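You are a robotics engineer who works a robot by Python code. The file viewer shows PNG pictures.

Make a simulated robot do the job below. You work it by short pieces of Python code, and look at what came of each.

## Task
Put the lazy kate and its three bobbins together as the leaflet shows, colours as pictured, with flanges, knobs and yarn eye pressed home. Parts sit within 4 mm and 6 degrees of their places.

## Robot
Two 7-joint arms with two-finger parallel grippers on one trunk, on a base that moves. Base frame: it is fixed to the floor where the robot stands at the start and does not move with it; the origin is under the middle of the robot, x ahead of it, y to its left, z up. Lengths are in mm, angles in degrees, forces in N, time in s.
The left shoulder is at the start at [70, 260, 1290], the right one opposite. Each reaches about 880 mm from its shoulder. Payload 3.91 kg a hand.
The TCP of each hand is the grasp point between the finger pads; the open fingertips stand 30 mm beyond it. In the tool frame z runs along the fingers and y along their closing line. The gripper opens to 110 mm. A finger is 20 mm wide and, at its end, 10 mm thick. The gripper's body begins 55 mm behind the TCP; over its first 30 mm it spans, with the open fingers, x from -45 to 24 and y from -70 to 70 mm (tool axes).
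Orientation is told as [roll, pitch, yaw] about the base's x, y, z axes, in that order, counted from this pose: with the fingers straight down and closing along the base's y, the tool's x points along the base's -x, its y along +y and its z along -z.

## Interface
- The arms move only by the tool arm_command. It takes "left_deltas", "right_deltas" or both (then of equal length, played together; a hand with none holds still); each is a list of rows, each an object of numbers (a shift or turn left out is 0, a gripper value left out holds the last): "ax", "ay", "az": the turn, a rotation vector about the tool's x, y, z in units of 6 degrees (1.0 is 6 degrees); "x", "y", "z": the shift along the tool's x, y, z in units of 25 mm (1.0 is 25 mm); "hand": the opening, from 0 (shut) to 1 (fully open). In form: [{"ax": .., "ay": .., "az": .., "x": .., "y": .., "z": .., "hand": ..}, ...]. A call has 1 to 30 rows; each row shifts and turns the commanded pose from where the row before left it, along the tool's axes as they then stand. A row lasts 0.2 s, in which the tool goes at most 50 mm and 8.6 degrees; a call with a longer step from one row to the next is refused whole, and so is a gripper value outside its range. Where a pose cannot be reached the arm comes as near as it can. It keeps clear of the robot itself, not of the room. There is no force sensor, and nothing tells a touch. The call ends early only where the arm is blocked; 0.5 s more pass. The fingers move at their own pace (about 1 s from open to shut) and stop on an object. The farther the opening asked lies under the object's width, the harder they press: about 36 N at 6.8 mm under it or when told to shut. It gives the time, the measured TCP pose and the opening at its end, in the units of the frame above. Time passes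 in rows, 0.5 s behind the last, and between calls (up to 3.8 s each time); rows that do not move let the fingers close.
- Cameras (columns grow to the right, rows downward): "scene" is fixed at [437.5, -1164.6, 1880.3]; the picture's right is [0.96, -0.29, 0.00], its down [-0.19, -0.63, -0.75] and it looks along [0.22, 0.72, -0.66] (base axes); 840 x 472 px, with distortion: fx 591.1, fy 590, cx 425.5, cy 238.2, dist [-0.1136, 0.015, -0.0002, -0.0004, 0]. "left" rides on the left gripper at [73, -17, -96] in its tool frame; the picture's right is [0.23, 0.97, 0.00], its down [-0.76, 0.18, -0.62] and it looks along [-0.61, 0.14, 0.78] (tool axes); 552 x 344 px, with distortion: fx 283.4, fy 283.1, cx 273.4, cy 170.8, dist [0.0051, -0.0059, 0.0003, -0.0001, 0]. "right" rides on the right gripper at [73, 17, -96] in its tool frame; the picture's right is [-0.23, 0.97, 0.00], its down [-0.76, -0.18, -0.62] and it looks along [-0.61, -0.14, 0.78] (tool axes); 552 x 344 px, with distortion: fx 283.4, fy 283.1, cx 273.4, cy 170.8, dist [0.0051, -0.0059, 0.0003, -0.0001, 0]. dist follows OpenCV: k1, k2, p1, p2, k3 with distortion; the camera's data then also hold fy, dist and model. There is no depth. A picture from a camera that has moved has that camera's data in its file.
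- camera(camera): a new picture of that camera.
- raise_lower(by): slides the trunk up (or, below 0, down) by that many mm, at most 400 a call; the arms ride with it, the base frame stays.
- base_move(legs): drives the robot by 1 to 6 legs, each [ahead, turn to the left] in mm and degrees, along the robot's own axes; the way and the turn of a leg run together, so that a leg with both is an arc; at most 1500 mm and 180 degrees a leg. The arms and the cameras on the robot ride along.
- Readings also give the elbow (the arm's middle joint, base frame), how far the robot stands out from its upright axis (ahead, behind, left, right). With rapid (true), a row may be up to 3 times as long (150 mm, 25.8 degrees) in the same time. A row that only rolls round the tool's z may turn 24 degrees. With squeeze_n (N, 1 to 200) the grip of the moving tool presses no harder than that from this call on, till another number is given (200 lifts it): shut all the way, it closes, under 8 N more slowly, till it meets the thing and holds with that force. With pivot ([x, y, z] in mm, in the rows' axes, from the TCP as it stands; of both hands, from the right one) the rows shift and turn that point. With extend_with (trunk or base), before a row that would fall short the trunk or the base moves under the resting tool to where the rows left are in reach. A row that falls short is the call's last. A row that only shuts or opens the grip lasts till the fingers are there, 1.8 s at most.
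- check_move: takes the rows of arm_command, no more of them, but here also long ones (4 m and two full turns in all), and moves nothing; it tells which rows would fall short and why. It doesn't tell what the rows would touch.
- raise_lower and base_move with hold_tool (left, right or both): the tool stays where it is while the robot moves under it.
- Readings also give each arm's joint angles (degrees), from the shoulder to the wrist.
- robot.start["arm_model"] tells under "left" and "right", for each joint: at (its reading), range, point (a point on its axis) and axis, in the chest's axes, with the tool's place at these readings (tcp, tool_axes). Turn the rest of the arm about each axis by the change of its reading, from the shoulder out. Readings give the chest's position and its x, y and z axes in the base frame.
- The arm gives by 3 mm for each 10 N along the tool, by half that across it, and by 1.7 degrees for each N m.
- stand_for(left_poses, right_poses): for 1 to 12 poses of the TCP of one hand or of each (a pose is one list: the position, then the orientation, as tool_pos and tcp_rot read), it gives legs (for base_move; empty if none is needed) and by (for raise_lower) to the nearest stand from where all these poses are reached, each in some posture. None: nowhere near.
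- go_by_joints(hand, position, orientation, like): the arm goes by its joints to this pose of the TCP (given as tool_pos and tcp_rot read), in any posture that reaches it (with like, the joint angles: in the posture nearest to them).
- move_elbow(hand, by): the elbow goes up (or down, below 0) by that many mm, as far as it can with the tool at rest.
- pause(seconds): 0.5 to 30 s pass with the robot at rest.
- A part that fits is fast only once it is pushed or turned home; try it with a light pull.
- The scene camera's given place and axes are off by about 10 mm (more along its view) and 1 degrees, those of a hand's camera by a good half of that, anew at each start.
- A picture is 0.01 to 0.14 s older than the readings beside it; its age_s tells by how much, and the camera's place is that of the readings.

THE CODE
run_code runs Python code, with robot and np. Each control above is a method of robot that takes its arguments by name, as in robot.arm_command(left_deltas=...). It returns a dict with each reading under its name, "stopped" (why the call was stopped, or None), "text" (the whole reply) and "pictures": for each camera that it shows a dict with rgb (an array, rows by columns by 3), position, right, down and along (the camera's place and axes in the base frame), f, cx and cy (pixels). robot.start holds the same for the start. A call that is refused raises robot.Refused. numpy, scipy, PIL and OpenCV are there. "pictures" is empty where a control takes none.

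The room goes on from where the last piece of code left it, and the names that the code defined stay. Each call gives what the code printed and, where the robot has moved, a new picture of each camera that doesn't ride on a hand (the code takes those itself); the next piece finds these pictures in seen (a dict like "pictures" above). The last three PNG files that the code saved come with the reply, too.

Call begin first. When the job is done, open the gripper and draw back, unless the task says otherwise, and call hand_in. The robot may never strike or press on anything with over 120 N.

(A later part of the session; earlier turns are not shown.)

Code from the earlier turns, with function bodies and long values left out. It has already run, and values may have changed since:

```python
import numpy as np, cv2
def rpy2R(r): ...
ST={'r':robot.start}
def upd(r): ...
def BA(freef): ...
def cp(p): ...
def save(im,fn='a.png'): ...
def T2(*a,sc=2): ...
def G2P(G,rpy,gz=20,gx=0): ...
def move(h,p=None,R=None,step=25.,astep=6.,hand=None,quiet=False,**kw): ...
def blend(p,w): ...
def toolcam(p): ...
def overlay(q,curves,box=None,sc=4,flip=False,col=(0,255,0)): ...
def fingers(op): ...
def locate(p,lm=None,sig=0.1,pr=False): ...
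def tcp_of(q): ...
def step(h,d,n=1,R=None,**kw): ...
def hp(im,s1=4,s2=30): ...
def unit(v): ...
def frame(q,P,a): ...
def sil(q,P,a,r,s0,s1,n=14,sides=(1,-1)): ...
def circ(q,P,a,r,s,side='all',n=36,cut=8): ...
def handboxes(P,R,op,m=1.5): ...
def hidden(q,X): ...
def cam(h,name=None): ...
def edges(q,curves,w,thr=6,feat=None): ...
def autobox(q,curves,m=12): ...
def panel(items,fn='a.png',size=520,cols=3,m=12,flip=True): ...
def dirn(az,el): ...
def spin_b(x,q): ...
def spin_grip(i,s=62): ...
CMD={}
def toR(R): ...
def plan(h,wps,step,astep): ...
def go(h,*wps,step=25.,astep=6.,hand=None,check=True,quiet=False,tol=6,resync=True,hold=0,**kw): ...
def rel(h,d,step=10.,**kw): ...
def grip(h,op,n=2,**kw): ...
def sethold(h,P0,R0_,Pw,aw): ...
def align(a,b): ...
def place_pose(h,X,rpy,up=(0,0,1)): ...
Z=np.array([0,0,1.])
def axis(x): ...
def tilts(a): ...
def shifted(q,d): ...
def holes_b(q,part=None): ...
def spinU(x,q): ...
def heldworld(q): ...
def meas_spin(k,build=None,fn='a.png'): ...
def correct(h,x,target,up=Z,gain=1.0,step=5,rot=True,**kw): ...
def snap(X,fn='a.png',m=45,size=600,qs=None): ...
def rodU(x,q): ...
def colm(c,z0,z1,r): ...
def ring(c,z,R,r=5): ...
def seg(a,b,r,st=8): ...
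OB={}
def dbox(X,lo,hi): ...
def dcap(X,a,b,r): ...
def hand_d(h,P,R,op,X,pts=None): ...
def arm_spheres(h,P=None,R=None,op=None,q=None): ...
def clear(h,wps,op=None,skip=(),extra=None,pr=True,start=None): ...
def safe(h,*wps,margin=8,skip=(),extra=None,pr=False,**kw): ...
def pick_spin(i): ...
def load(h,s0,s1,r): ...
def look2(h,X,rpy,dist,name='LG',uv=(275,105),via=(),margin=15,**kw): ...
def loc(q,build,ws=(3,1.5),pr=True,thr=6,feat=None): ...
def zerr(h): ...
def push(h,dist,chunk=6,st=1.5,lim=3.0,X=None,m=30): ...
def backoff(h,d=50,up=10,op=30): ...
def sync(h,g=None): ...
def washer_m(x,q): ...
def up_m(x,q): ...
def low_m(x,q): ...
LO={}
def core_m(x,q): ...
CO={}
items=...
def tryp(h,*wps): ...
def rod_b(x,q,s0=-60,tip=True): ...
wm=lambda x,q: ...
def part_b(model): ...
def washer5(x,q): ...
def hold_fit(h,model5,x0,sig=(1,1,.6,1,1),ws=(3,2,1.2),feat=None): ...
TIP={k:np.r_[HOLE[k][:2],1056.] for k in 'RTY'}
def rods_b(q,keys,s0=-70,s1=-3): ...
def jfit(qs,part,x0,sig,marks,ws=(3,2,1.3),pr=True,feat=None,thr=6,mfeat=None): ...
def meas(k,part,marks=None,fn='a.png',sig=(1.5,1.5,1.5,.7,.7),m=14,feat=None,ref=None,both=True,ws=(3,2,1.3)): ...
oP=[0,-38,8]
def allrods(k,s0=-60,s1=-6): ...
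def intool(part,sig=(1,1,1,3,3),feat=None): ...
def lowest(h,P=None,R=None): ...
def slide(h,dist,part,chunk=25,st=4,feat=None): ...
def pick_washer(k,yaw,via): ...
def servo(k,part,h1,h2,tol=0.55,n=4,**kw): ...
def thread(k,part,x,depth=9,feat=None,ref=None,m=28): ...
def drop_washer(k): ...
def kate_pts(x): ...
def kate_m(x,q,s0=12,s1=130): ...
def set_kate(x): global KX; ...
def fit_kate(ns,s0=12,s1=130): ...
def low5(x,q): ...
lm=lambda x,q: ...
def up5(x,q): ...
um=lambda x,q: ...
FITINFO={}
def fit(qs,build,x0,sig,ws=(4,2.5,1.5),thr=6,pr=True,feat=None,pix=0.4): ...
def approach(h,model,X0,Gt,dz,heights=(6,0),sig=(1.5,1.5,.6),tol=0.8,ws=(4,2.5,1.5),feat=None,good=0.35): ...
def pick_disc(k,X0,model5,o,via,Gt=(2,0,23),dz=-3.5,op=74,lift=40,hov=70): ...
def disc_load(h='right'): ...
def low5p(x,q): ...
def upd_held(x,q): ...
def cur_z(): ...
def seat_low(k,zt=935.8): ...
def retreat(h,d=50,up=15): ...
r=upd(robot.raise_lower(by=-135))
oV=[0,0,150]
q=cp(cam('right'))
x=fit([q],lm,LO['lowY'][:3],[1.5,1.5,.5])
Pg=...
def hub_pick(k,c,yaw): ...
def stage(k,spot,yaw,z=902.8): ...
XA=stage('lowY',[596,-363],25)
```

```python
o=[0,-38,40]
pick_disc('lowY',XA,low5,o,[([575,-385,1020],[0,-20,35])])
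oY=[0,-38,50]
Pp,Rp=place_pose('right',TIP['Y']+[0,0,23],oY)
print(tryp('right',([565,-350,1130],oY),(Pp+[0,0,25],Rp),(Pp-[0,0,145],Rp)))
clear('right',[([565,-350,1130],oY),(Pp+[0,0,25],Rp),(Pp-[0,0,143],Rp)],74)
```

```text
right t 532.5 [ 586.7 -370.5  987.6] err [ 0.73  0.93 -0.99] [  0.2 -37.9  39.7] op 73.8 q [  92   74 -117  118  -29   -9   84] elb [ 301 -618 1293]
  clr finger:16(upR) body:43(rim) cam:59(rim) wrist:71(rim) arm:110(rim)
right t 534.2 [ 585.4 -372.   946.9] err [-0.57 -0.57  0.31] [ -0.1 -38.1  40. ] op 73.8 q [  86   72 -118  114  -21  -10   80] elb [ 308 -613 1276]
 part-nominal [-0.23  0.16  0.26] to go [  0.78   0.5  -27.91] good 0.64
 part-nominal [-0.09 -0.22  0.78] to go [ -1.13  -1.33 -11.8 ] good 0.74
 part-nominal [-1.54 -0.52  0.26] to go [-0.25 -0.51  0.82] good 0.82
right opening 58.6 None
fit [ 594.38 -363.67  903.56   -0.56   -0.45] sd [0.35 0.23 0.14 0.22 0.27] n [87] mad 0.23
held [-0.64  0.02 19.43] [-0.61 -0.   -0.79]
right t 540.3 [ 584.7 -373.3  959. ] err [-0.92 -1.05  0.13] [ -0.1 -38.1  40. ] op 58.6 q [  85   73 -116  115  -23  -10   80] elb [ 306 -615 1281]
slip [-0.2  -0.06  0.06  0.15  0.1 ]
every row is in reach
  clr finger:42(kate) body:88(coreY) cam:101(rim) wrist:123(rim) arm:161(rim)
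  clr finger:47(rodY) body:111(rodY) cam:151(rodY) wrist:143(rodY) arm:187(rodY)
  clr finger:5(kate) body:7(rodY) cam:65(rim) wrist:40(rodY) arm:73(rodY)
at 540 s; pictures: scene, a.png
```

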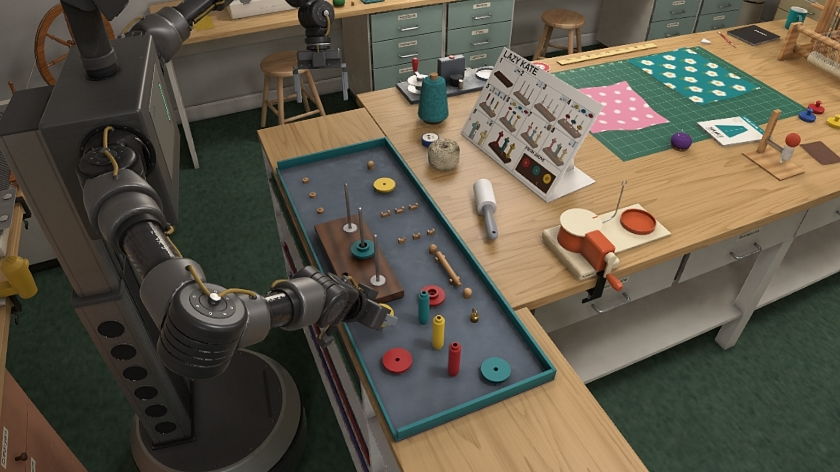

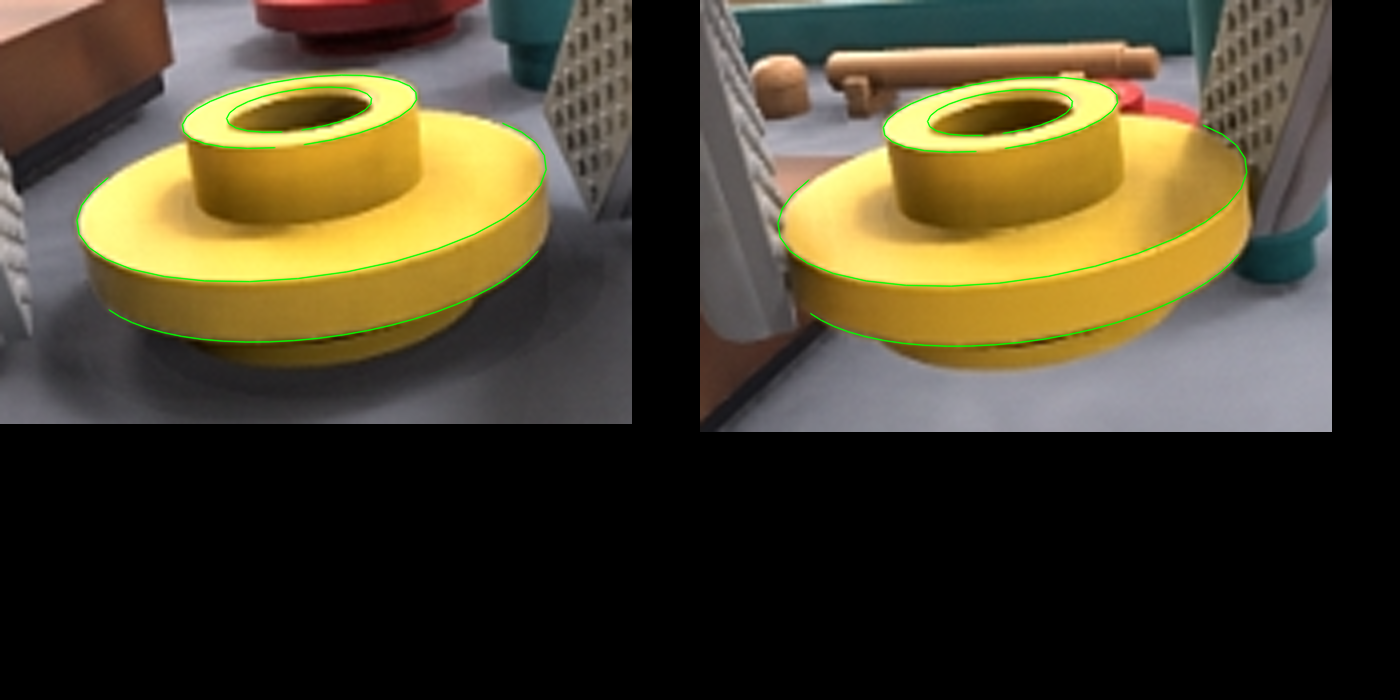

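```python
safe('right',([565,-350,1130],oY),(Pp+[0,0,25],Rp),step=16,astep=5,hold=1,extra=disc_load())
look2('left',TIP['Y']+[0,0,-2],[0,-35,-75],275,pr=True,via=[([570,60,1190],[0,-30,-85])])
go('right',(Pp,Rp),step=6,hold=2)
x,Q=meas('Y',low5p,allrods('Y',-60,-8));upd_held(x,Q[0])
x=servo('Y',low5p,19.5,18.3,marks=allrods('Y',-60,-10))
```

```text
right t 544.5 [ 612.9 -253.6 1120.9] err [0.32 0.06 1.85] [ -0.3 -37.4  50.3] op 58.6 q [ 105   60 -104  124  -49   -4  104] elb [ 379 -570 1352]
  clr finger:142(rodR) body:222(rodR) cam:275(rodR) wrist:253(rodR) arm:298(rodR)
  clr finger:68(other) body:74(other) cam:140(rodR) wrist:121(other) arm:158(other)
left t 548.4 [ 577.3 -130.7 1155.4] err [ 0.56 -1.3   0.04] [  0.2 -35.1 -75.1] op 110.1 q [102   4 -90 101 -57  -3 116] elb [ 542  252 1373]
right t 550.4 [ 613.1 -254.  1096.5] err [ 0.52 -0.34  2.45] [ -0.3 -37.4  50.3] op 58.6 q [ 102   60 -104  124  -47   -6  102] elb [ 380 -571 1335]
jfit sd [0.16 0.16 0.45 0.17 0.18] cams [ 0.11 -0.19 -0.43 -0.43 -0.59  0.52] n [(88, 86), (86, 24)]
pred [ 0.08 -0.04 24.48 -0.19  0.08] meas [ 0.21 -0.07 23.93  0.24  0.14]
   in tool [-0.7   0.1  19.59] held [-0.64  0.02 19.43]
jfit sd [0.16 0.16 0.45 0.18 0.18] cams [ 0.12 -0.21 -0.42 -0.42 -0.61  0.49] n [(87, 86), (87, 24)]
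pred [ 0.11  0.13 24.38  0.26  0.1 ] meas [ 0.24 -0.05 23.91  0.25  0.11]
   in tool [-0.73  0.1  19.63] held [-0.7   0.1  19.59]
jfit sd [0.16 0.17 0.45 0.18 0.19] cams [-0.05 -0.26 -0.27 -0.44 -0.46  0.33] n [(85, 88), (81, 21)]
pred [ 0.4   0.03 19.97  0.17  0.07] meas [ 0.57 -0.07 19.57  0.04  0.14]
   in tool [-0.85  0.   19.83] held [-0.7   0.1  19.59]
jfit sd [0.16 0.17 0.45 0.19 0.2 ] cams [ 0.14 -0.41 -0.37 -0.44 -0.47  0.44] n [(85, 85), (81, 18)]
pred [-0.69  0.47 17.96  0.21  0.1 ] meas [-0.32  0.13 17.55 -0.16  0.2 ]
   in tool [-0.87 -0.03 19.73] held [-0.7   0.1  19.59]
at 552 s; pictures: scene, a.png
```

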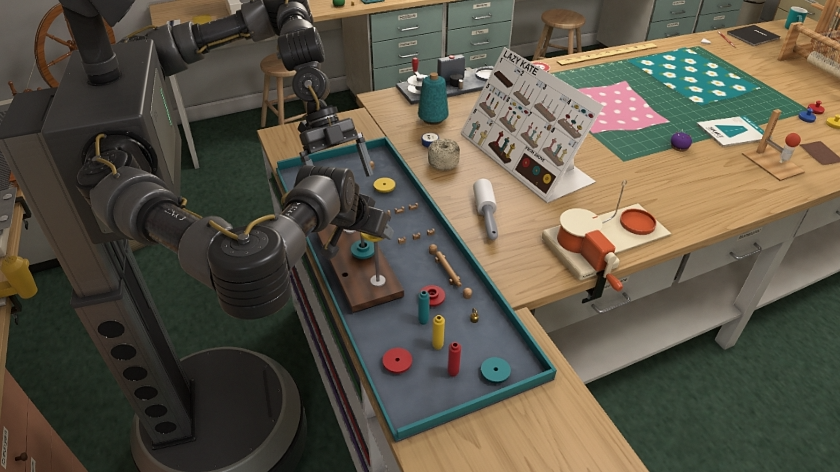

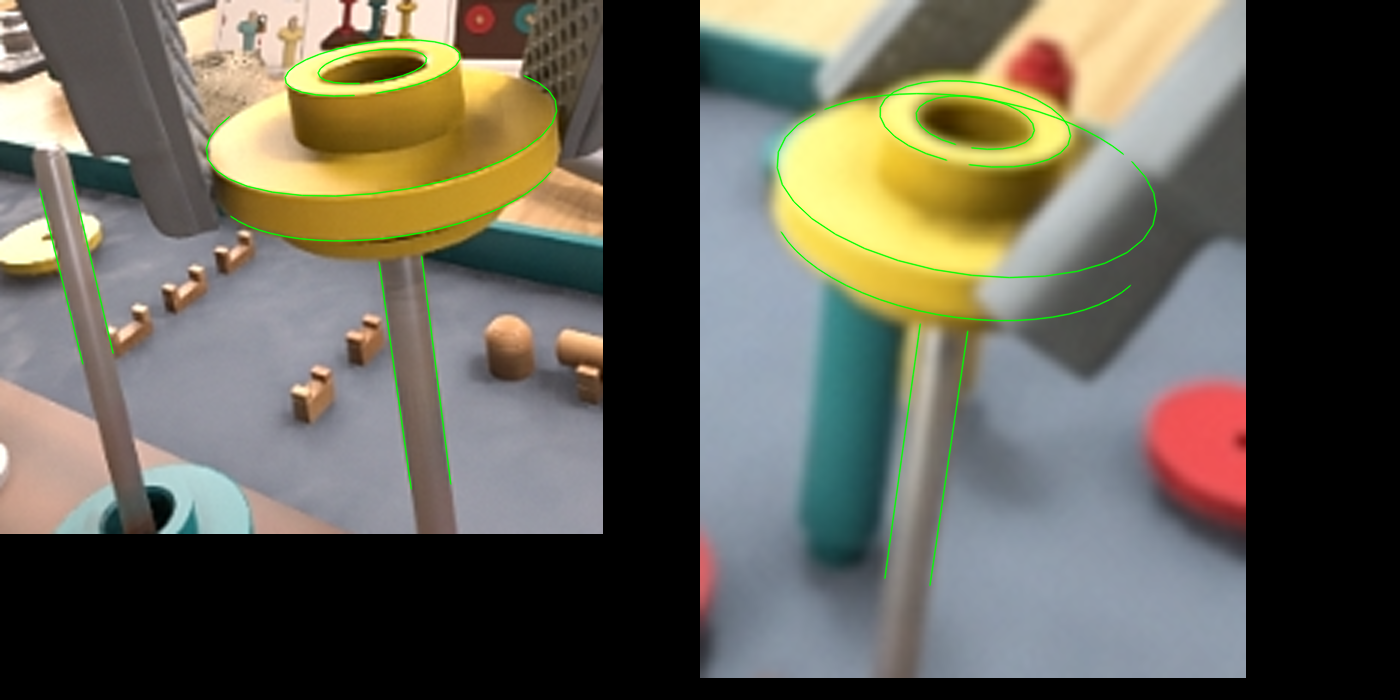

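```python
thread('Y',low5,x,depth=11,m=40);seat_low('Y',936.3)
```

```text
slip [-0.06 -0.13  0.06 -0.11  0.16] at [-0.49 -0.49 15.08] lag 0.2
slip [ 0.15  0.05 -0.   -0.28  0.12] at [-0.2  -0.03 11.48] lag 0.0
slip [-0.06  0.03  0.    0.05 -0.02] at [-0.75  0.72  7.53] lag -1.3
slip [ 0.05  0.06  0.01 -0.1  -0.05] at [0.3  0.4  6.56] lag 1.1
  clr finger:6(kate) body:7(rodY) cam:65(rim) wrist:40(rodY) arm:74(rodY)
 slip [-0.12 -0.19 -0.22  0.49  0.72] at [ 620.66 -244.23 1037.37    0.75    0.82] lag 0.5
 slip [-0.22 -0.1   0.04  0.09  0.17] at [ 621.4  -244.08 1013.11    0.35    0.28] lag 0.6
 slip [ 0.18 -0.09  0.02 -0.5   0.51] at [ 621.43 -244.12  986.86   -0.32    0.65] lag 0.0
 slip [-0.04 -0.17  0.06 -0.23  0.27] at [ 620.05 -244.4   962.5    -0.11    0.43] lag 0.3
 slip [ 0.16  0.03 -0.04 -0.4   0.33] at [ 620.66 -244.33  939.82   -0.16    0.37] lag -0.9
slip [-0.02 -0.09  0.05 -0.32  0.16] z 938.3895242487168 lag 0.9
slip [-0.06 -0.13  0.06 -0.3   0.14] z 936.4651151587552 lag 1.0
slip [ 0.02 -0.15 -0.02 -0.22  0.36] z 936.4576595380735 lag 2.9
right opening 74.4 None
fit [ 620.64 -243.93  936.6    -0.47   -0.5 ] sd [0.3  0.26 0.15 0.26 0.3 ] n [92] mad 0.33
seat [ 0.16  0.3  20.89]
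at 568 s; pictures: scene, b.png, a.png
```

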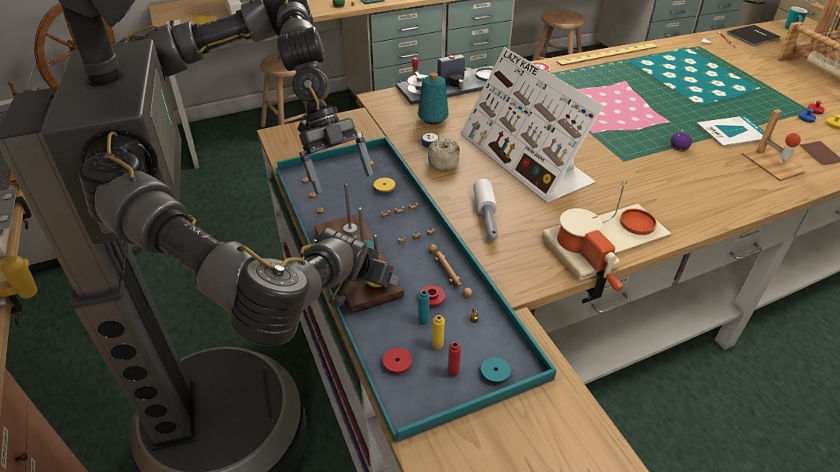

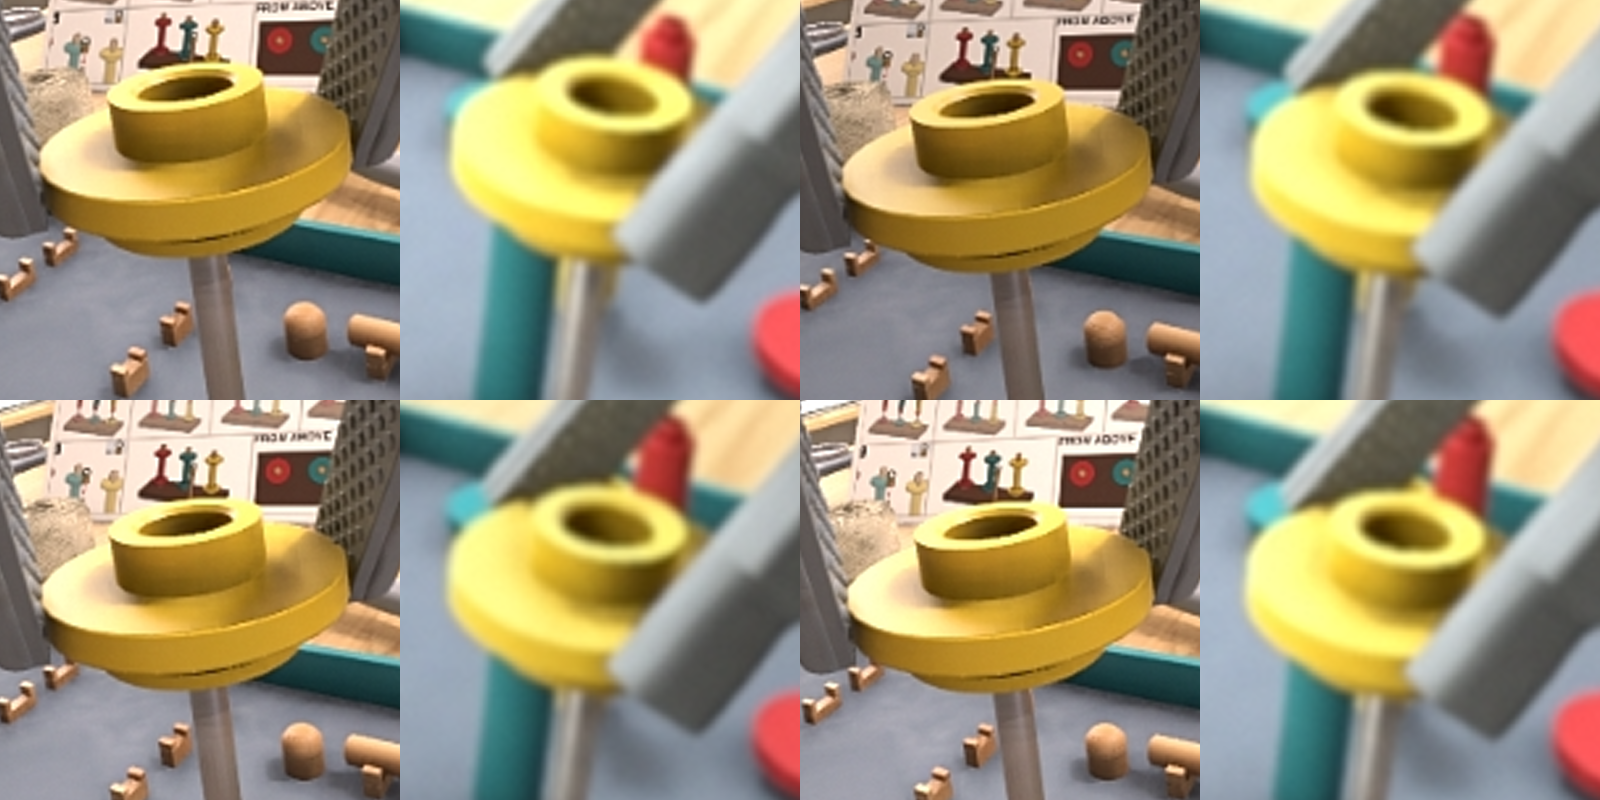

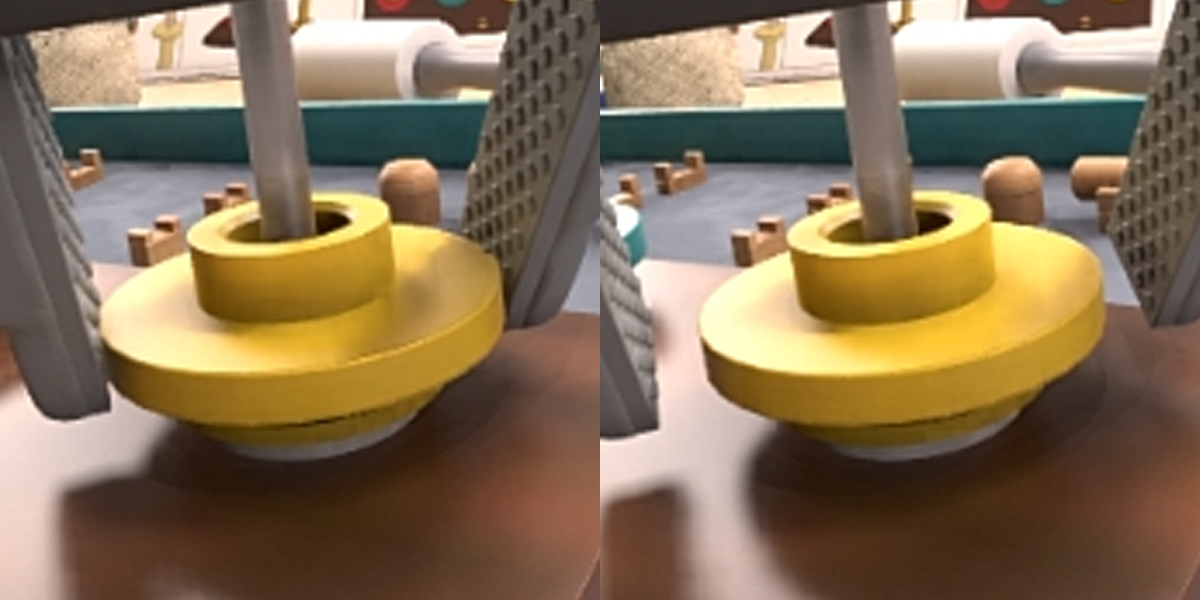

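```python
r=upd(robot.pause(seconds=0.5));print(r['t'],r['right_tool_pos'],r['right_opening'],CMD['right'][0],r['left_tool_pos'],r['chest position'])
retreat('right',60)
safe('left',([560,120,1200],[0,-28,-80]),step=25)
safe('right',([570,-340,1050],[0,-25,52]),([640,-370,1100],[0,0,60]),step=14,astep=5,pr=True,hand=43)
hub_pick('lowR',[730.3,-306.7],60)
```

```text
568.9 [613.5, -255.0, 950.7] 74.4 [ 612.14 -253.64  950.34] [578.0, -130.2, 1156.0] [100.1, 0.7, 1295.8]
right t 571.4 [ 574.1 -299.5  964.1] err [ 0.26  0.16 -1.35] [  0.2 -37.5  49.8] op 74.4 q [  84   67 -110  120  -30  -12   82] elb [ 342 -597 1263]
left t 574.1 [ 560.2  121.2 1200.8] err [0.2 1.2 0.8] [  0.1 -28.1 -80. ] op 110.1 q [111  39 -88 122 -64  17 104] elb [ 465  467 1406]
  clr finger:31(kate) body:69(rodY) cam:106(rim) wrist:104(rodY) arm:140(rodY)
  clr finger:72(coreT) body:105(rodY) cam:205(rodY) wrist:148(rodY) arm:188(rodY)
right t 577.3 [ 641.1 -369.6 1099.2] err [ 1.1  0.4 -0.8] [ 0.1 -0.1 59.9] op 43.9 q [ 116   42 -122   96  -74   18   80] elb [ 443 -500 1414]
right t 579.8 [ 730.  -306.7 1044.7] err [-0.3  0.   0.5] [ 0.1 -0.2 59.9] op 43.9 q [ 105   25 -122   70  -70   21   75] elb [ 513 -399 1371]
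right t 582.4 [ 731.4 -307.   963.4] err [ 1.1 -0.3 -0.8] [ 0.1 -0.2 59.9] op 43.9 q [  97   24 -124   67  -62   18   75] elb [ 525 -391 1319]
 part-nominal [ 0.86 -0.18 -1.21] to go [  0.22   0.37 -30.7 ] good 0.94
 part-nominal [0.93 0.29 0.15] to go [  1.19   0.04 -11.77] good 0.85
 part-nominal [0.23 0.23 0.07] to go [-0.11  0.03  0.44] good 0.84
right opening 27.8 None
fit [ 731.19 -306.91  901.9     0.73    0.55] sd [0.14 0.11 0.38 0.66 0.64] n [83] mad 0.24
held [ 0.23  0.02 31.56] [-0.01 -0.01 -1.  ]
right t 590.1 [ 732.6 -305.7 1069.4] err [0.89 0.59 0.67] [-0.1  0.3 60. ] op 27.8 q [ 108   24 -123   69  -72   24   74] elb [ 512 -394 1387]
at 590 s; pictures: scene, a.png
```

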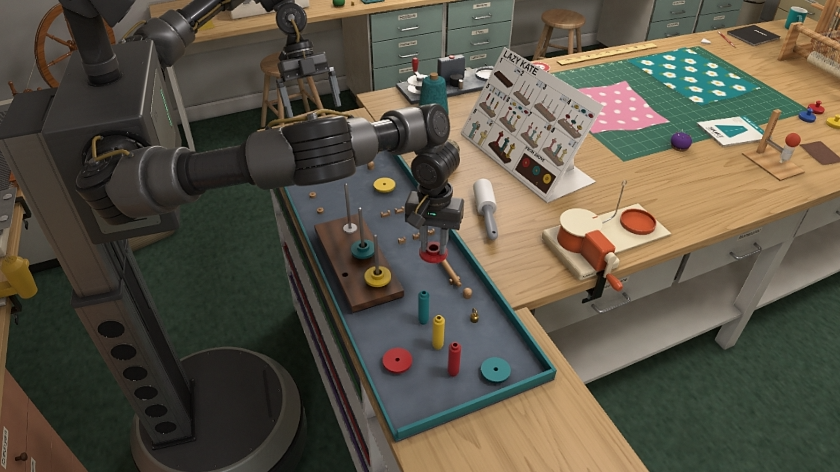

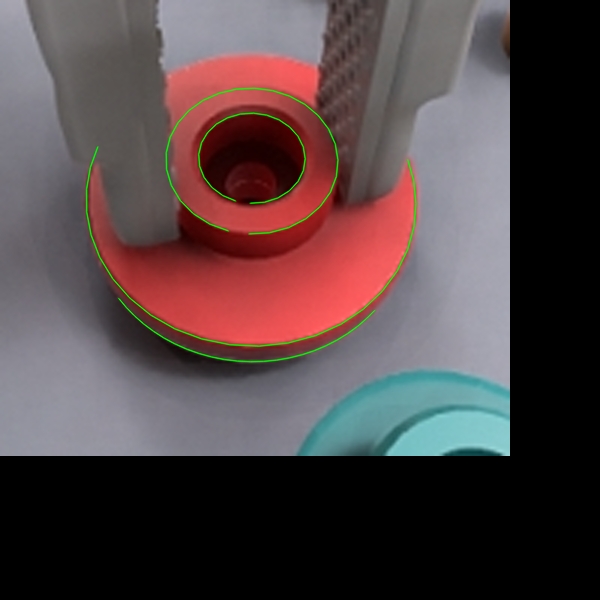

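```python
XA=stage('lowR',[596,-363],30)
pick_disc('lowR',XA,low5,[0,-38,40],[([575,-385,1020],[0,-20,35])])
```

```text
right t 593.0 [ 596.7 -360.5 1068. ] err [ 0.89  2.31 -1.36] [-0.6 -0.4 30.2] op 27.8 q [ 114   47 -120  109  -73   10  118] elb [ 426 -521 1396]
  clr finger:32(upR) body:29(coreT) cam:117(rim) wrist:65(rodY) arm:77(rodY)
right t 596.1 [ 594.3 -363.3  942.3] err [-1.51 -0.49 -0.06] [-0.6 -0.7 29.9] op 27.8 q [  98   45 -124  103  -61   -1  115] elb [ 453 -512 1322]
right t 597.5 [ 597.6 -363.6  933.9] err [ 1.79 -0.79  0.24] [-0.6 -0.7 29.9] op 27.8 q [  97   45 -124  102  -60   -1  115] elb [ 453 -511 1315]
right opening 43.9 None
right t 601.6 [ 595.9 -362.2 1012.3] err [ 0.09  0.61 -1.36] [-0.6 -0.7 29.9] op 43.9 q [ 106   47 -121  107  -69    4  118] elb [ 437 -520 1359]
fit [ 596.29 -363.09  901.62] sd [0.17 0.08 0.55] n [76] mad 0.23
{'good': np.float64(0.77)}
right t 603.9 [ 587.8 -369.9  988.6] err [1.15 1.28 1.12] [ -0.3 -38.   39.8] op 74.3 q [  93   74 -117  118  -29  -10   85] elb [ 296 -618 1287]
  clr finger:15(upR) body:42(rim) cam:57(rim) wrist:70(rim) arm:108(rim)
right t 605.8 [ 586.7 -371.5  946.4] err [ 0.05 -0.32  0.92] [ -0.3 -38.   39.8] op 74.3 q [  85   72 -118  114  -21  -10   80] elb [ 310 -616 1277]
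 part-nominal [-1.22 -0.66  1.26] to go [ -0.99   0.07 -27.64] good 0.57
 part-nominal [-1.59 -1.77  1.5 ] to go [ -1.13   0.34 -10.92] good 0.73
 part-nominal [-1.82 -1.32  0.98] to go [ 0.33 -0.68  0.02] good 0.76
right opening 58.5 None
fit [ 593.72 -364.14  902.54   -0.19    0.13] sd [0.41 0.23 0.16 0.24 0.26] n [85] mad 0.30
held [ 0.19  0.04 19.51] [-0.61  0.   -0.79]
right t 611.9 [ 583.7 -371.7  958.7] err [-0.84 -0.93 -0.22] [ -0.2 -38.   40.2] op 58.5 q [  86   73 -115  116  -25  -10   81] elb [ 302 -610 1276]
slip [ 0.13  0.17  0.04 -0.18  0.02]
at 612 s; pictures: scene, b.png, a.png
```

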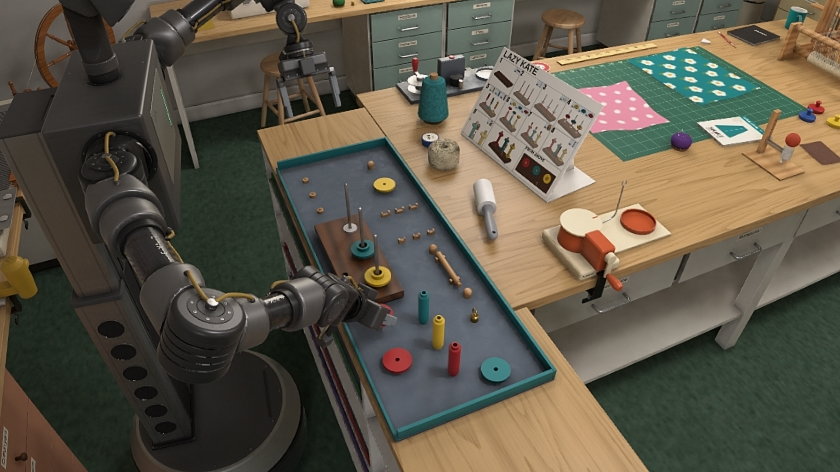

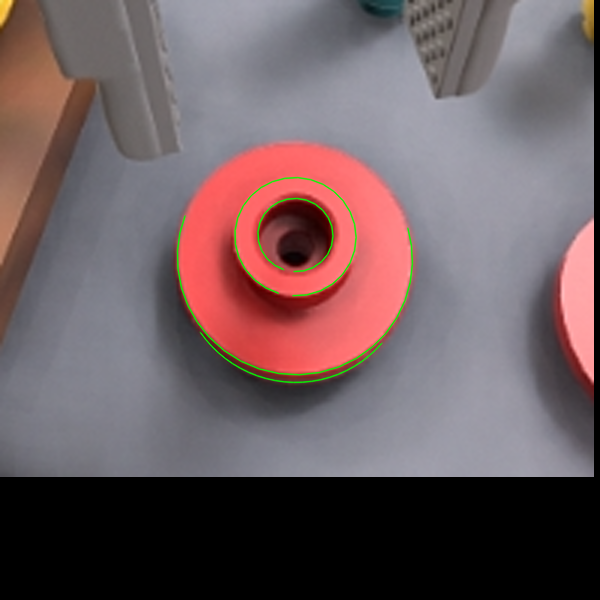

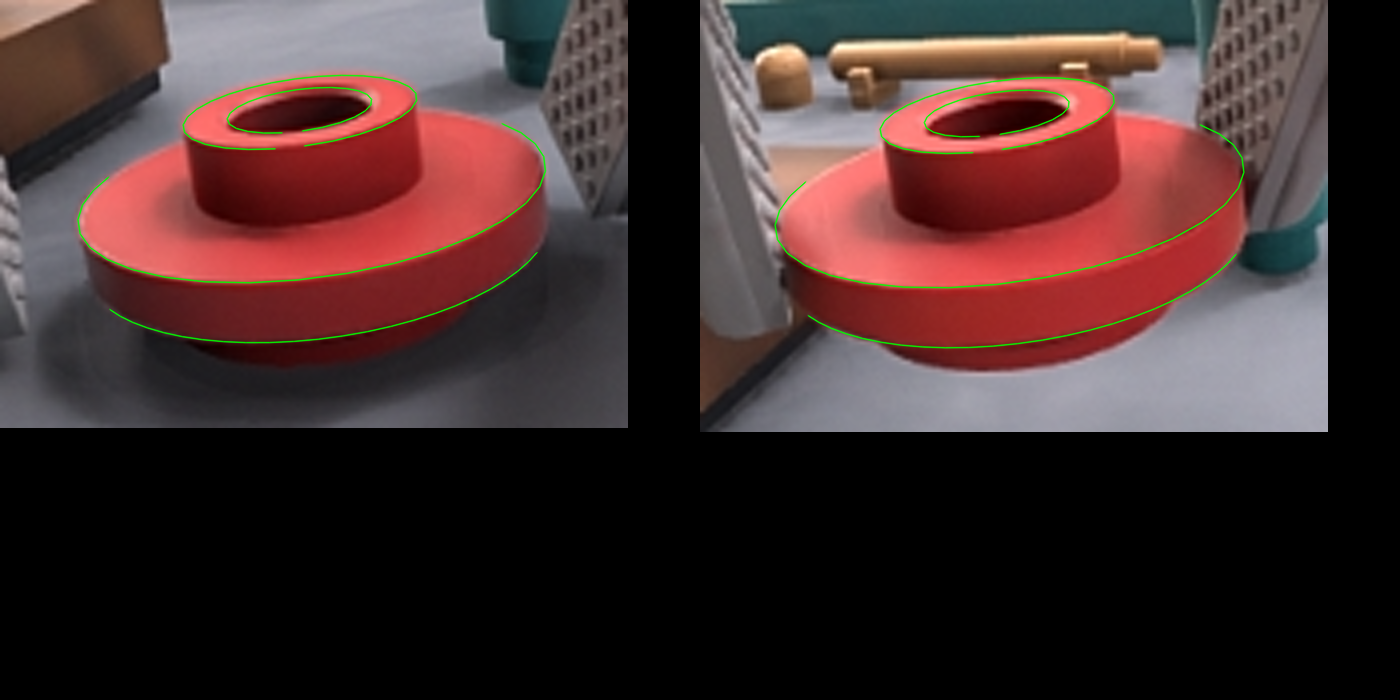

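```python
r=upd(robot.raise_lower(by=130));print(r['chest position'],r['right_tool_pos']);sync('right',1);sync('left',1)
safe('right',([520,-300,1010],[0,-38,35]),([495,-40,985],[0,-38,22]),step=14,astep=4,pr=True,extra=disc_load(),hold=1)
def elbow_to(z,h='right'):
    for i in range(4):
        d=z-ST['r'][h+'_elbow'][2]
        if abs(d)<12: break
        r=upd(robot.move_elbow(hand=h,by=float(np.clip(d,-80,80))));print(r[h+'_joint angles'],r[h+'_elbow'],r['stopped'])
    sync(h,1)
elbow_to(1110)
Pp,Rp=place_pose('right',TIP['R']+[0,0,23],oP)
print(tryp('right',([510,-40,1130],oP),(Pp+[0,0,25],Rp),(Pp-[0,0,145],Rp)))
```

```text
[100.5, 0.4, 1425.9] [585.2, -372.3, 1088.4]
  clr finger:69(kate) body:113(rodY) cam:167(rim) wrist:153(rodY) arm:191(rodY) load:48(kate)
  clr finger:40(kate) body:74(rodY) cam:150(rim) wrist:130(rodR) arm:152(rodR) load:23(kate)
right t 620.4 [497.7 -38.7 987.8] err [2.7 1.3 2.8] [  0.1 -38.1  21.5] op 58.5 q [ 41  17 -79 117 -77 -80 140] elb [ 417 -345 1150]
[33.0, 24.9, -84.7, 119.7, -2.7, -81.2, 70.2] [365.2, -394.3, 1125.8] None
[32.2, 24.5, -80.5, 119.7, -15.3, -81.4, 79.1] [361.4, -390.0, 1123.4] None
[31.4, 23.2, -75.2, 119.6, -32.7, -81.7, 91.9] [361.3, -384.1, 1119.5] None
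every row is in reach
at 627 s; pictures: scene
```

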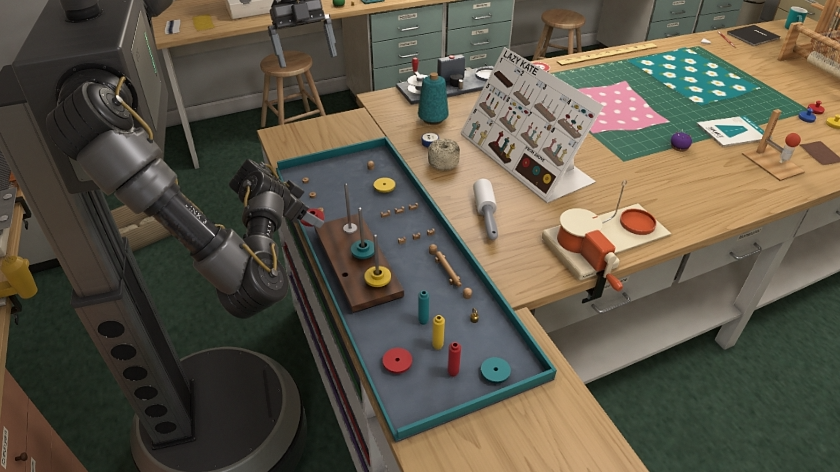

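```python
safe('right',([505,-40,1130],oP),step=10,astep=3,hold=2,extra=disc_load())
safe('right',(Pp+[0,0,28],Rp),step=10,astep=3,hold=2,extra=disc_load())
look2('left',TIP['R']+[0,0,-2],[0,-35,-125],275,pr=True,via=[([650,110,1260],[0,-30,-115])])
go('right',(Pp,Rp),step=6,hold=2)
x,Q=meas('R',low5p,allrods('R',-60,-8));upd_held(x,Q[0])
x=servo('R',low5p,19.5,18.3,marks=allrods('R',-60,-10))
print(tryp('right',(CMD['right'][0]-[0,0,142],None)))
```

```text
right t 630.3 [ 506.4  -39.1 1129.7] err [ 1.4  0.9 -0.3] [  0.1 -38.4   8. ] op 58.5 q [  16    2  -44  134  -24 -114   58] elb [ 295 -252 1065]
right t 632.9 [ 588.8  -47.4 1122.2] err [ 2.65 -0.75 -0.31] [  0.6 -37.7   7.8] op 58.5 q [  20    0  -36  122  -20 -105   47] elb [ 321 -248 1075]
  clr finger:95(other) body:142(other) cam:237(other) wrist:200(other) arm:237(other)
  clr finger:71(other) body:82(other) cam:190(other) wrist:128(other) arm:165(other)
left t 635.3 [ 657.4   64.3 1154.4] err [-0.31  1.91 -0.96] [   0.4  -35.  -125.4] op 110.1 q [  95   16 -110   73  -56   41   31] elb [ 542  332 1441]
right t 637.3 [ 586.1  -47.5 1094. ] err [-0.05 -0.85 -0.51] [  0.5 -37.7   7.8] op 58.5 q [  20    4  -38  120  -21 -101   52] elb [ 320 -268 1075]
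jfit sd [0.21 0.11 0.45 0.2  0.19] cams [ 0.3   0.02 -0.06 -0.77  0.1   0.18] n [(83, 82), (85, 22)]
pred [-0.45 -0.8  22.24  0.22 -0.25] meas [ 1.65 -0.6  21.5  -0.19 -0.12]
   in tool [-0.9   0.03 21.12] held [ 0.19  0.04 19.51]
jfit sd [0.2  0.11 0.45 0.19 0.19] cams [ 0.3   0.03 -0.09 -0.74  0.13  0.11] n [(83, 83), (87, 22)]
pred [ 1.38 -0.55 21.63 -0.22 -0.13] meas [ 1.71 -0.56 21.46 -0.24 -0.19]
   in tool [-0.94  0.05 21.17] held [-0.9   0.03 21.12]
jfit sd [0.21 0.11 0.45 0.19 0.18] cams [-0.33  0.23 -0.1  -0.7   0.15  0.13] n [(82, 84), (84, 22)]
pred [ 0.16 -0.19 20.63 -0.19 -0.12] meas [-0.22 -0.02 20.46 -0.18 -0.17]
   in tool [-0.89  0.05 21.1 ] held [-0.9   0.03 21.12]
every row is in reach
at 638 s; pictures: scene, a.png
```

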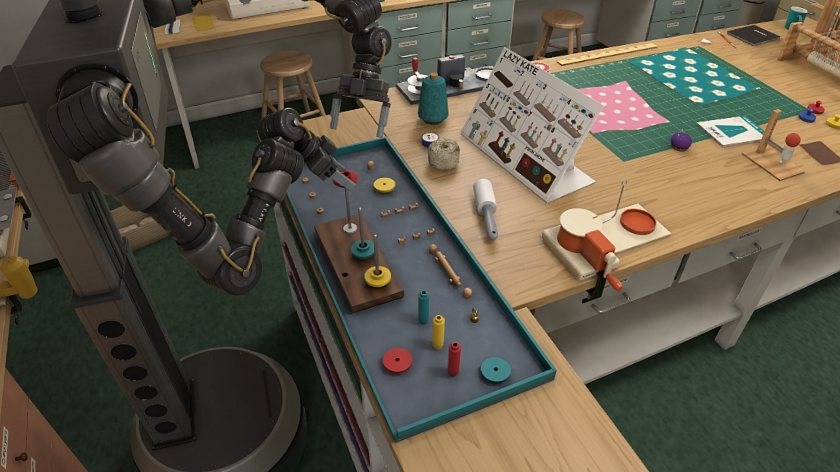

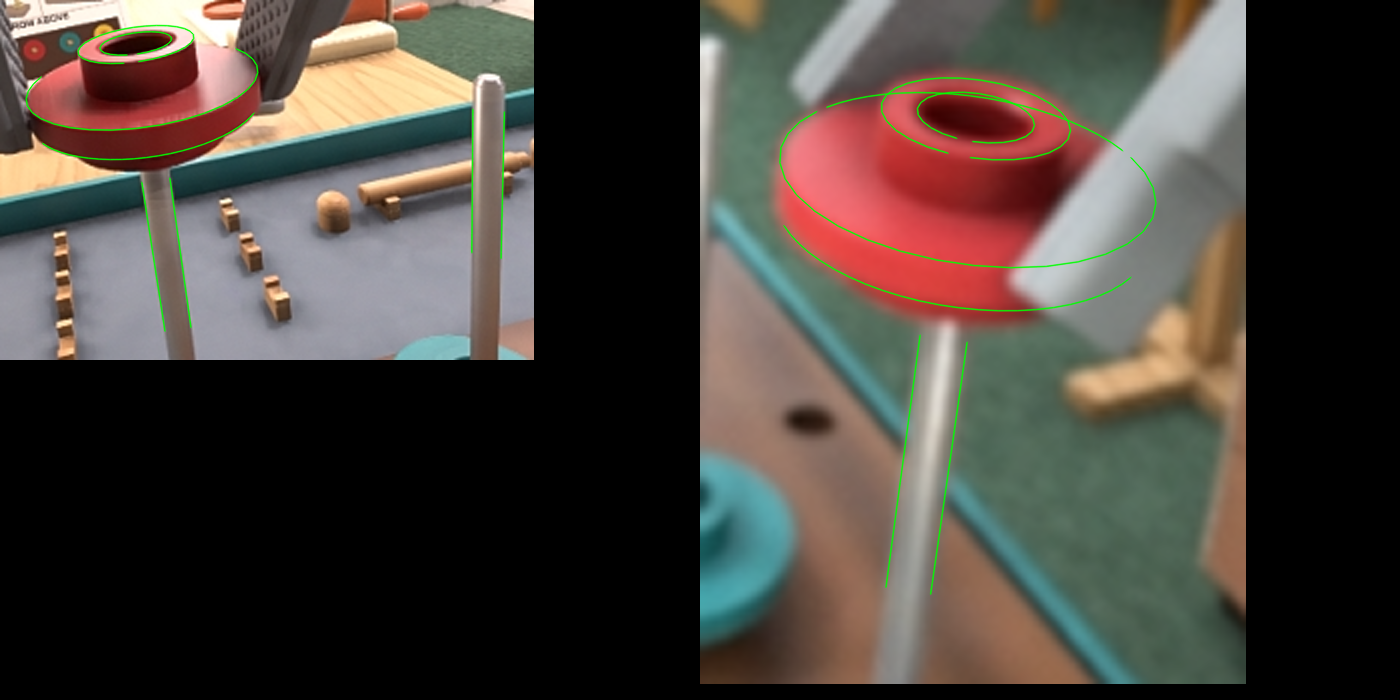

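```python
thread('R',low5,x,depth=13,m=40);seat_low('R',936.3)
```

```text
slip [-1.45 -0.4   0.64  0.04  0.43] at [-1.67 -0.1  17.02] lag -0.1
slip [-0.61  0.07  0.24  0.05 -0.33] at [-0.74  0.4  13.33] lag -0.6
slip [-0.72 -0.07  0.25  0.15 -0.04] at [-0.61  0.04 10.94] lag -0.5
slip [-0.74  0.03  0.24  0.21 -0.22] at [-0.95  1.08  8.36] lag 0.8
  clr finger:7(kate) body:7(rodR) cam:72(rim) wrist:40(rodR) arm:74(rodR)
 slip [-0.03 -0.11 -0.22  0.54  0.21] at [ 598.99  -44.95 1037.01    0.34    0.22] lag -1.1
 slip [-0.26 -0.13 -0.14  0.57  0.18] at [ 598.41  -43.97 1012.67    0.38    0.11] lag -1.1
 slip [-0.85 -0.07  0.39 -0.01 -0.12] at [598.11 -44.68 988.41  -0.18  -0.14] lag 0.1
 slip [-1.02 -0.08  0.46 -0.06 -0.15] at [598.28 -44.06 961.97  -0.3   -0.18] lag -2.2
 slip [-0.84 -0.14  0.39 -0.19 -0.07] at [598.52 -44.44 938.78  -0.44  -0.17] lag -2.1
slip [-0.92 -0.1   0.49 -0.34 -0.19] z 937.08531697957 lag -1.3
slip [-1.05 -0.06  0.61 -0.51 -0.32] z 936.5826472165169 lag 0.8
slip [-1.05 -0.06  0.59 -0.45 -0.34] z 937.1051830865033 lag 2.9
right opening 73.6 None
fit [597.99 -44.99 936.77  -0.75   0.25] sd [0.36 0.1  0.13 0.21 0.23] n [93] mad 0.27
seat [ 0.13 -0.06 20.98]
at 655 s; pictures: scene, b.png, a.png
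```

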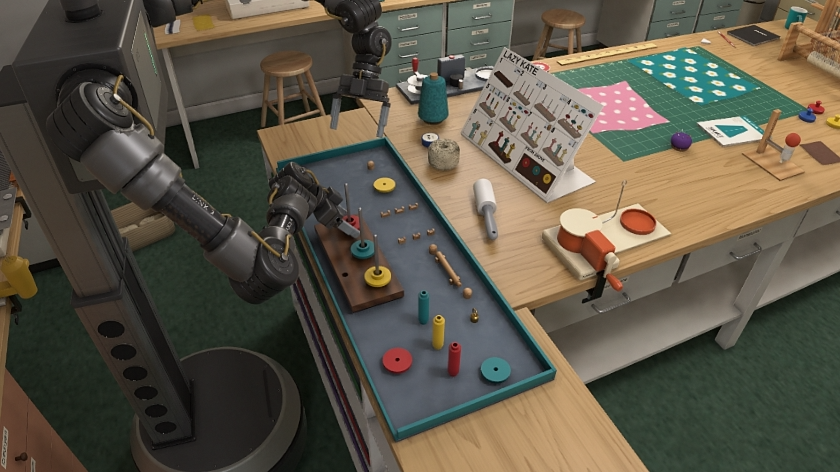

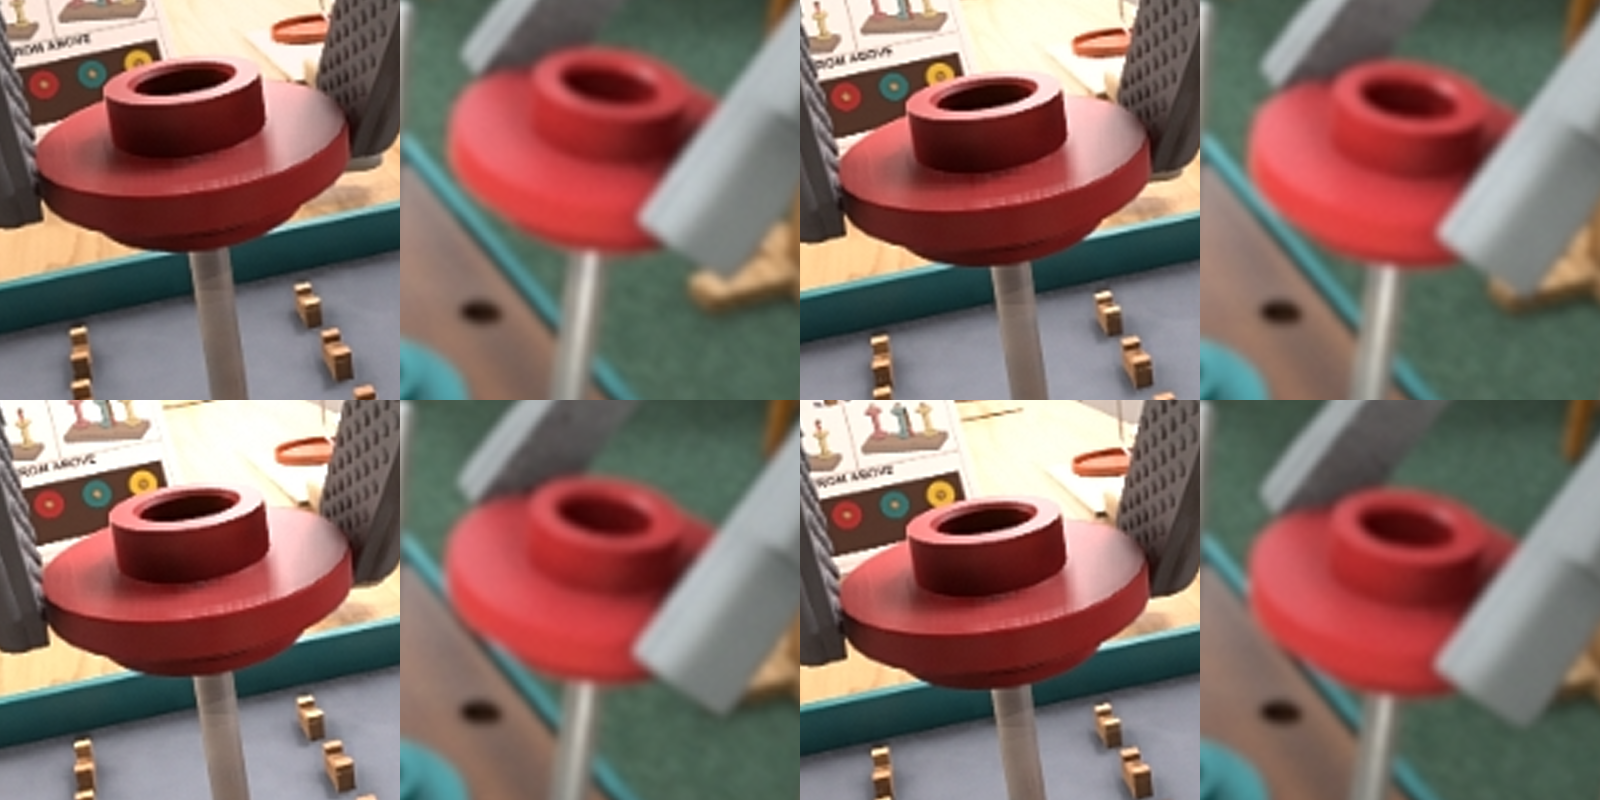

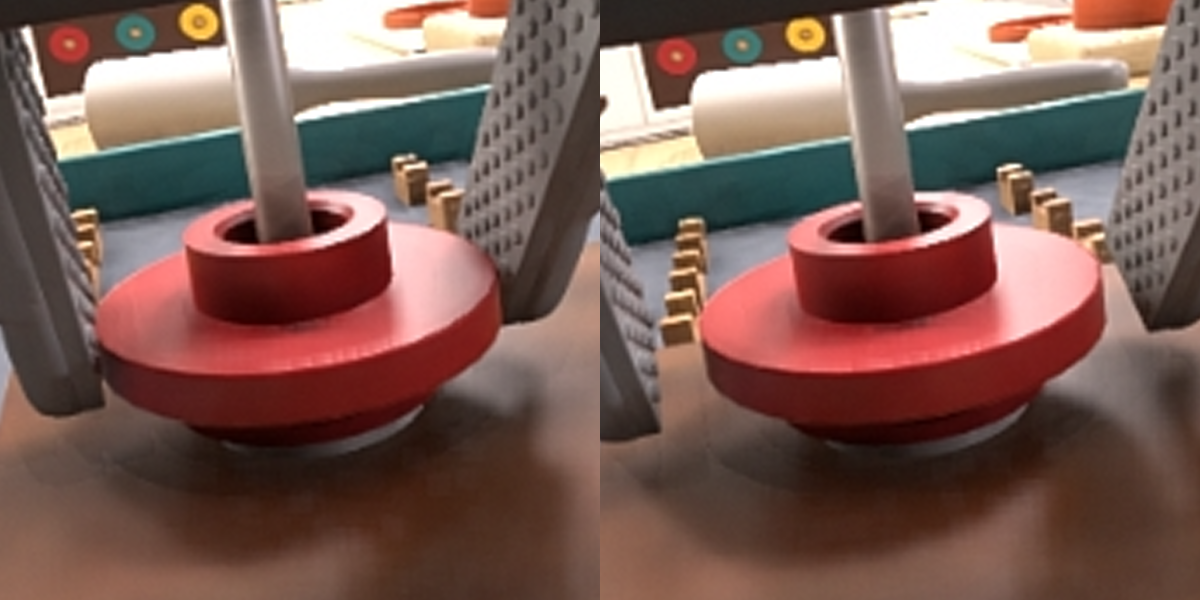

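```python
retreat('right',65)
oC=[0,-45,7]
safe('right',([495,-60,985],[0,-42,8]),step=8,astep=3)
safe('right',([510,-300,1000],oC),([585,-400,1000],oC),step=12,astep=3,hold=2,hand=42,pr=True)
cam('right','CO1')
safe('right',([600,-470,1000],oC),step=12,hold=2);cam('right','CO2')
def core_full(x,q):
    P=np.array(x[:3]);r,rs,l0,l1,L=x[3:8]
    return sil(q,P,Z,r,l0+3,l1-3,20)+circ(q,P,Z,r,l0,'near',24,15)+circ(q,P,Z,rs,0.5,'near',20,15)+sil(q,P,Z,rs,2,5,4)+circ(q,P,Z,r,l1,'near',24,15)+circ(q,P,Z,4.3,L,'all',16)
items=[];CF={}
for k,ns in(('coreT',['CO1','CO2','K1','P6']),('coreY',['CO1','CO2','K1','P6']),('coreR',['CO1','CO2','P6','P3'])):
    qs=[cp(n) for n in ns];CF[k]=fit(qs,core_full,[*CO[k][:2],886.7,11.9,8,10,87,95.3],[1.5,1.5,1.5,.5,1,2,2,2],ws=(3,2,1.2));items.append((qs[0 if k!='coreR' else 1],core_full(CF[k],qs[0 if k!='coreR' else 1])))
panel(items,size=600,m=8)
```

```text
right t 657.4 [521.8 -55.3 963.4] err [ 1.11  0.28 -2.39] [  0.4 -38.    7.7] op 73.6 q [ 37  23 -87 114 -10 -85  91] elb [ 387 -383 1137]
right t 658.8 [495.1 -58.  984.1] err [ 0.1  2.  -0.9] [ -0.3 -41.9   8.2] op 73.6 q [  47   22 -102  120  -10  -92  105] elb [ 430 -377 1170]
  clr finger:44(kate) body:103(rodT) cam:147(rim) wrist:143(rodR) arm:165(rodT)
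  clr finger:56(kate) body:92(rodY) cam:120(rim) wrist:146(rim) arm:181(rodT)
Traceback (most recent call last):
  File "code100", line 5, in <module>
    safe('right',([510,-300,1000],oC),([585,-400,1000],oC),step=12,astep=3,hold=2,hand=42,pr=True)
    ~~~~^^^^^^^^^^^^^^^^^^^^^^^^^^^^^^^^^^^^^^^^^^^^^^^^^^^^^^^^^^^^^^^^^^^^^^^^^^^^^^^^^^^^^^^^^^
  File "code43", line 67, in safe
    return go(h,*wps,**kw)
  File "code33", line 20, in go
    if 'every row' not in t: raise RuntimeError(t)
                             ^^^^^^^^^^^^^^^^^^^^^
RuntimeError: right hand would fall short: row 6, 7, 8, 9, 10, 11, 12, 13, 14 (row 6: joint 3, 7 at its end (1 is at the shoulder); short by 14.0 mm and 0.0 degrees; another posture of the arm reaches the last pose; with extend_with the robot looks for a place from which the rows are in reach)
at 659 s; pictures: scene
```

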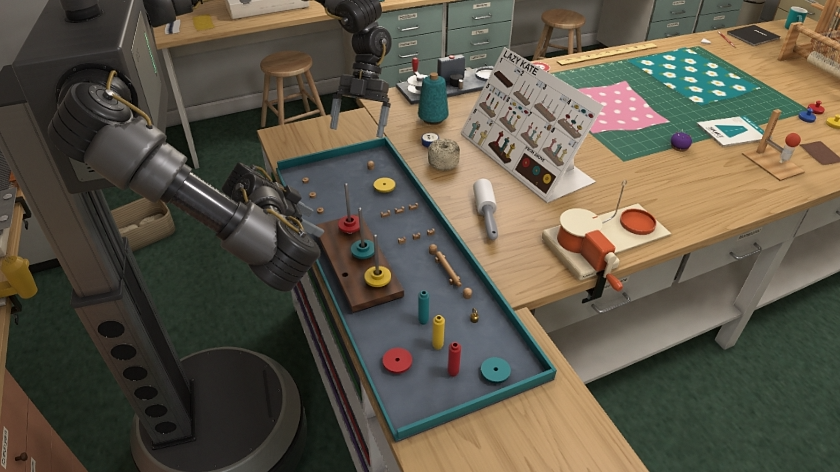

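```python
elbow_to(1085)
for w in ([([510,-300,1000],oC),([585,-400,1000],oC)],[([510,-200,980],[0,-40,25]),([520,-330,980],[0,-40,25]),([585,-400,1000],oC)]):
    print(tryp('right',*w))
```

```text
[26.3, 16.4, -64.9, 117.6, -72.5, -94.9, 131.4] [341.5, -342.1, 1096.2] None
right hand would fall short: row 6, 7, 8, 9, 10, 11, 12, 13, 14 (row 6: joint 3, 7 at its end (1 is at the shoulder); short by 16.0 mm and 0.0 degrees; another posture of
every row is in reach
at 660 s; pictures: scene
```

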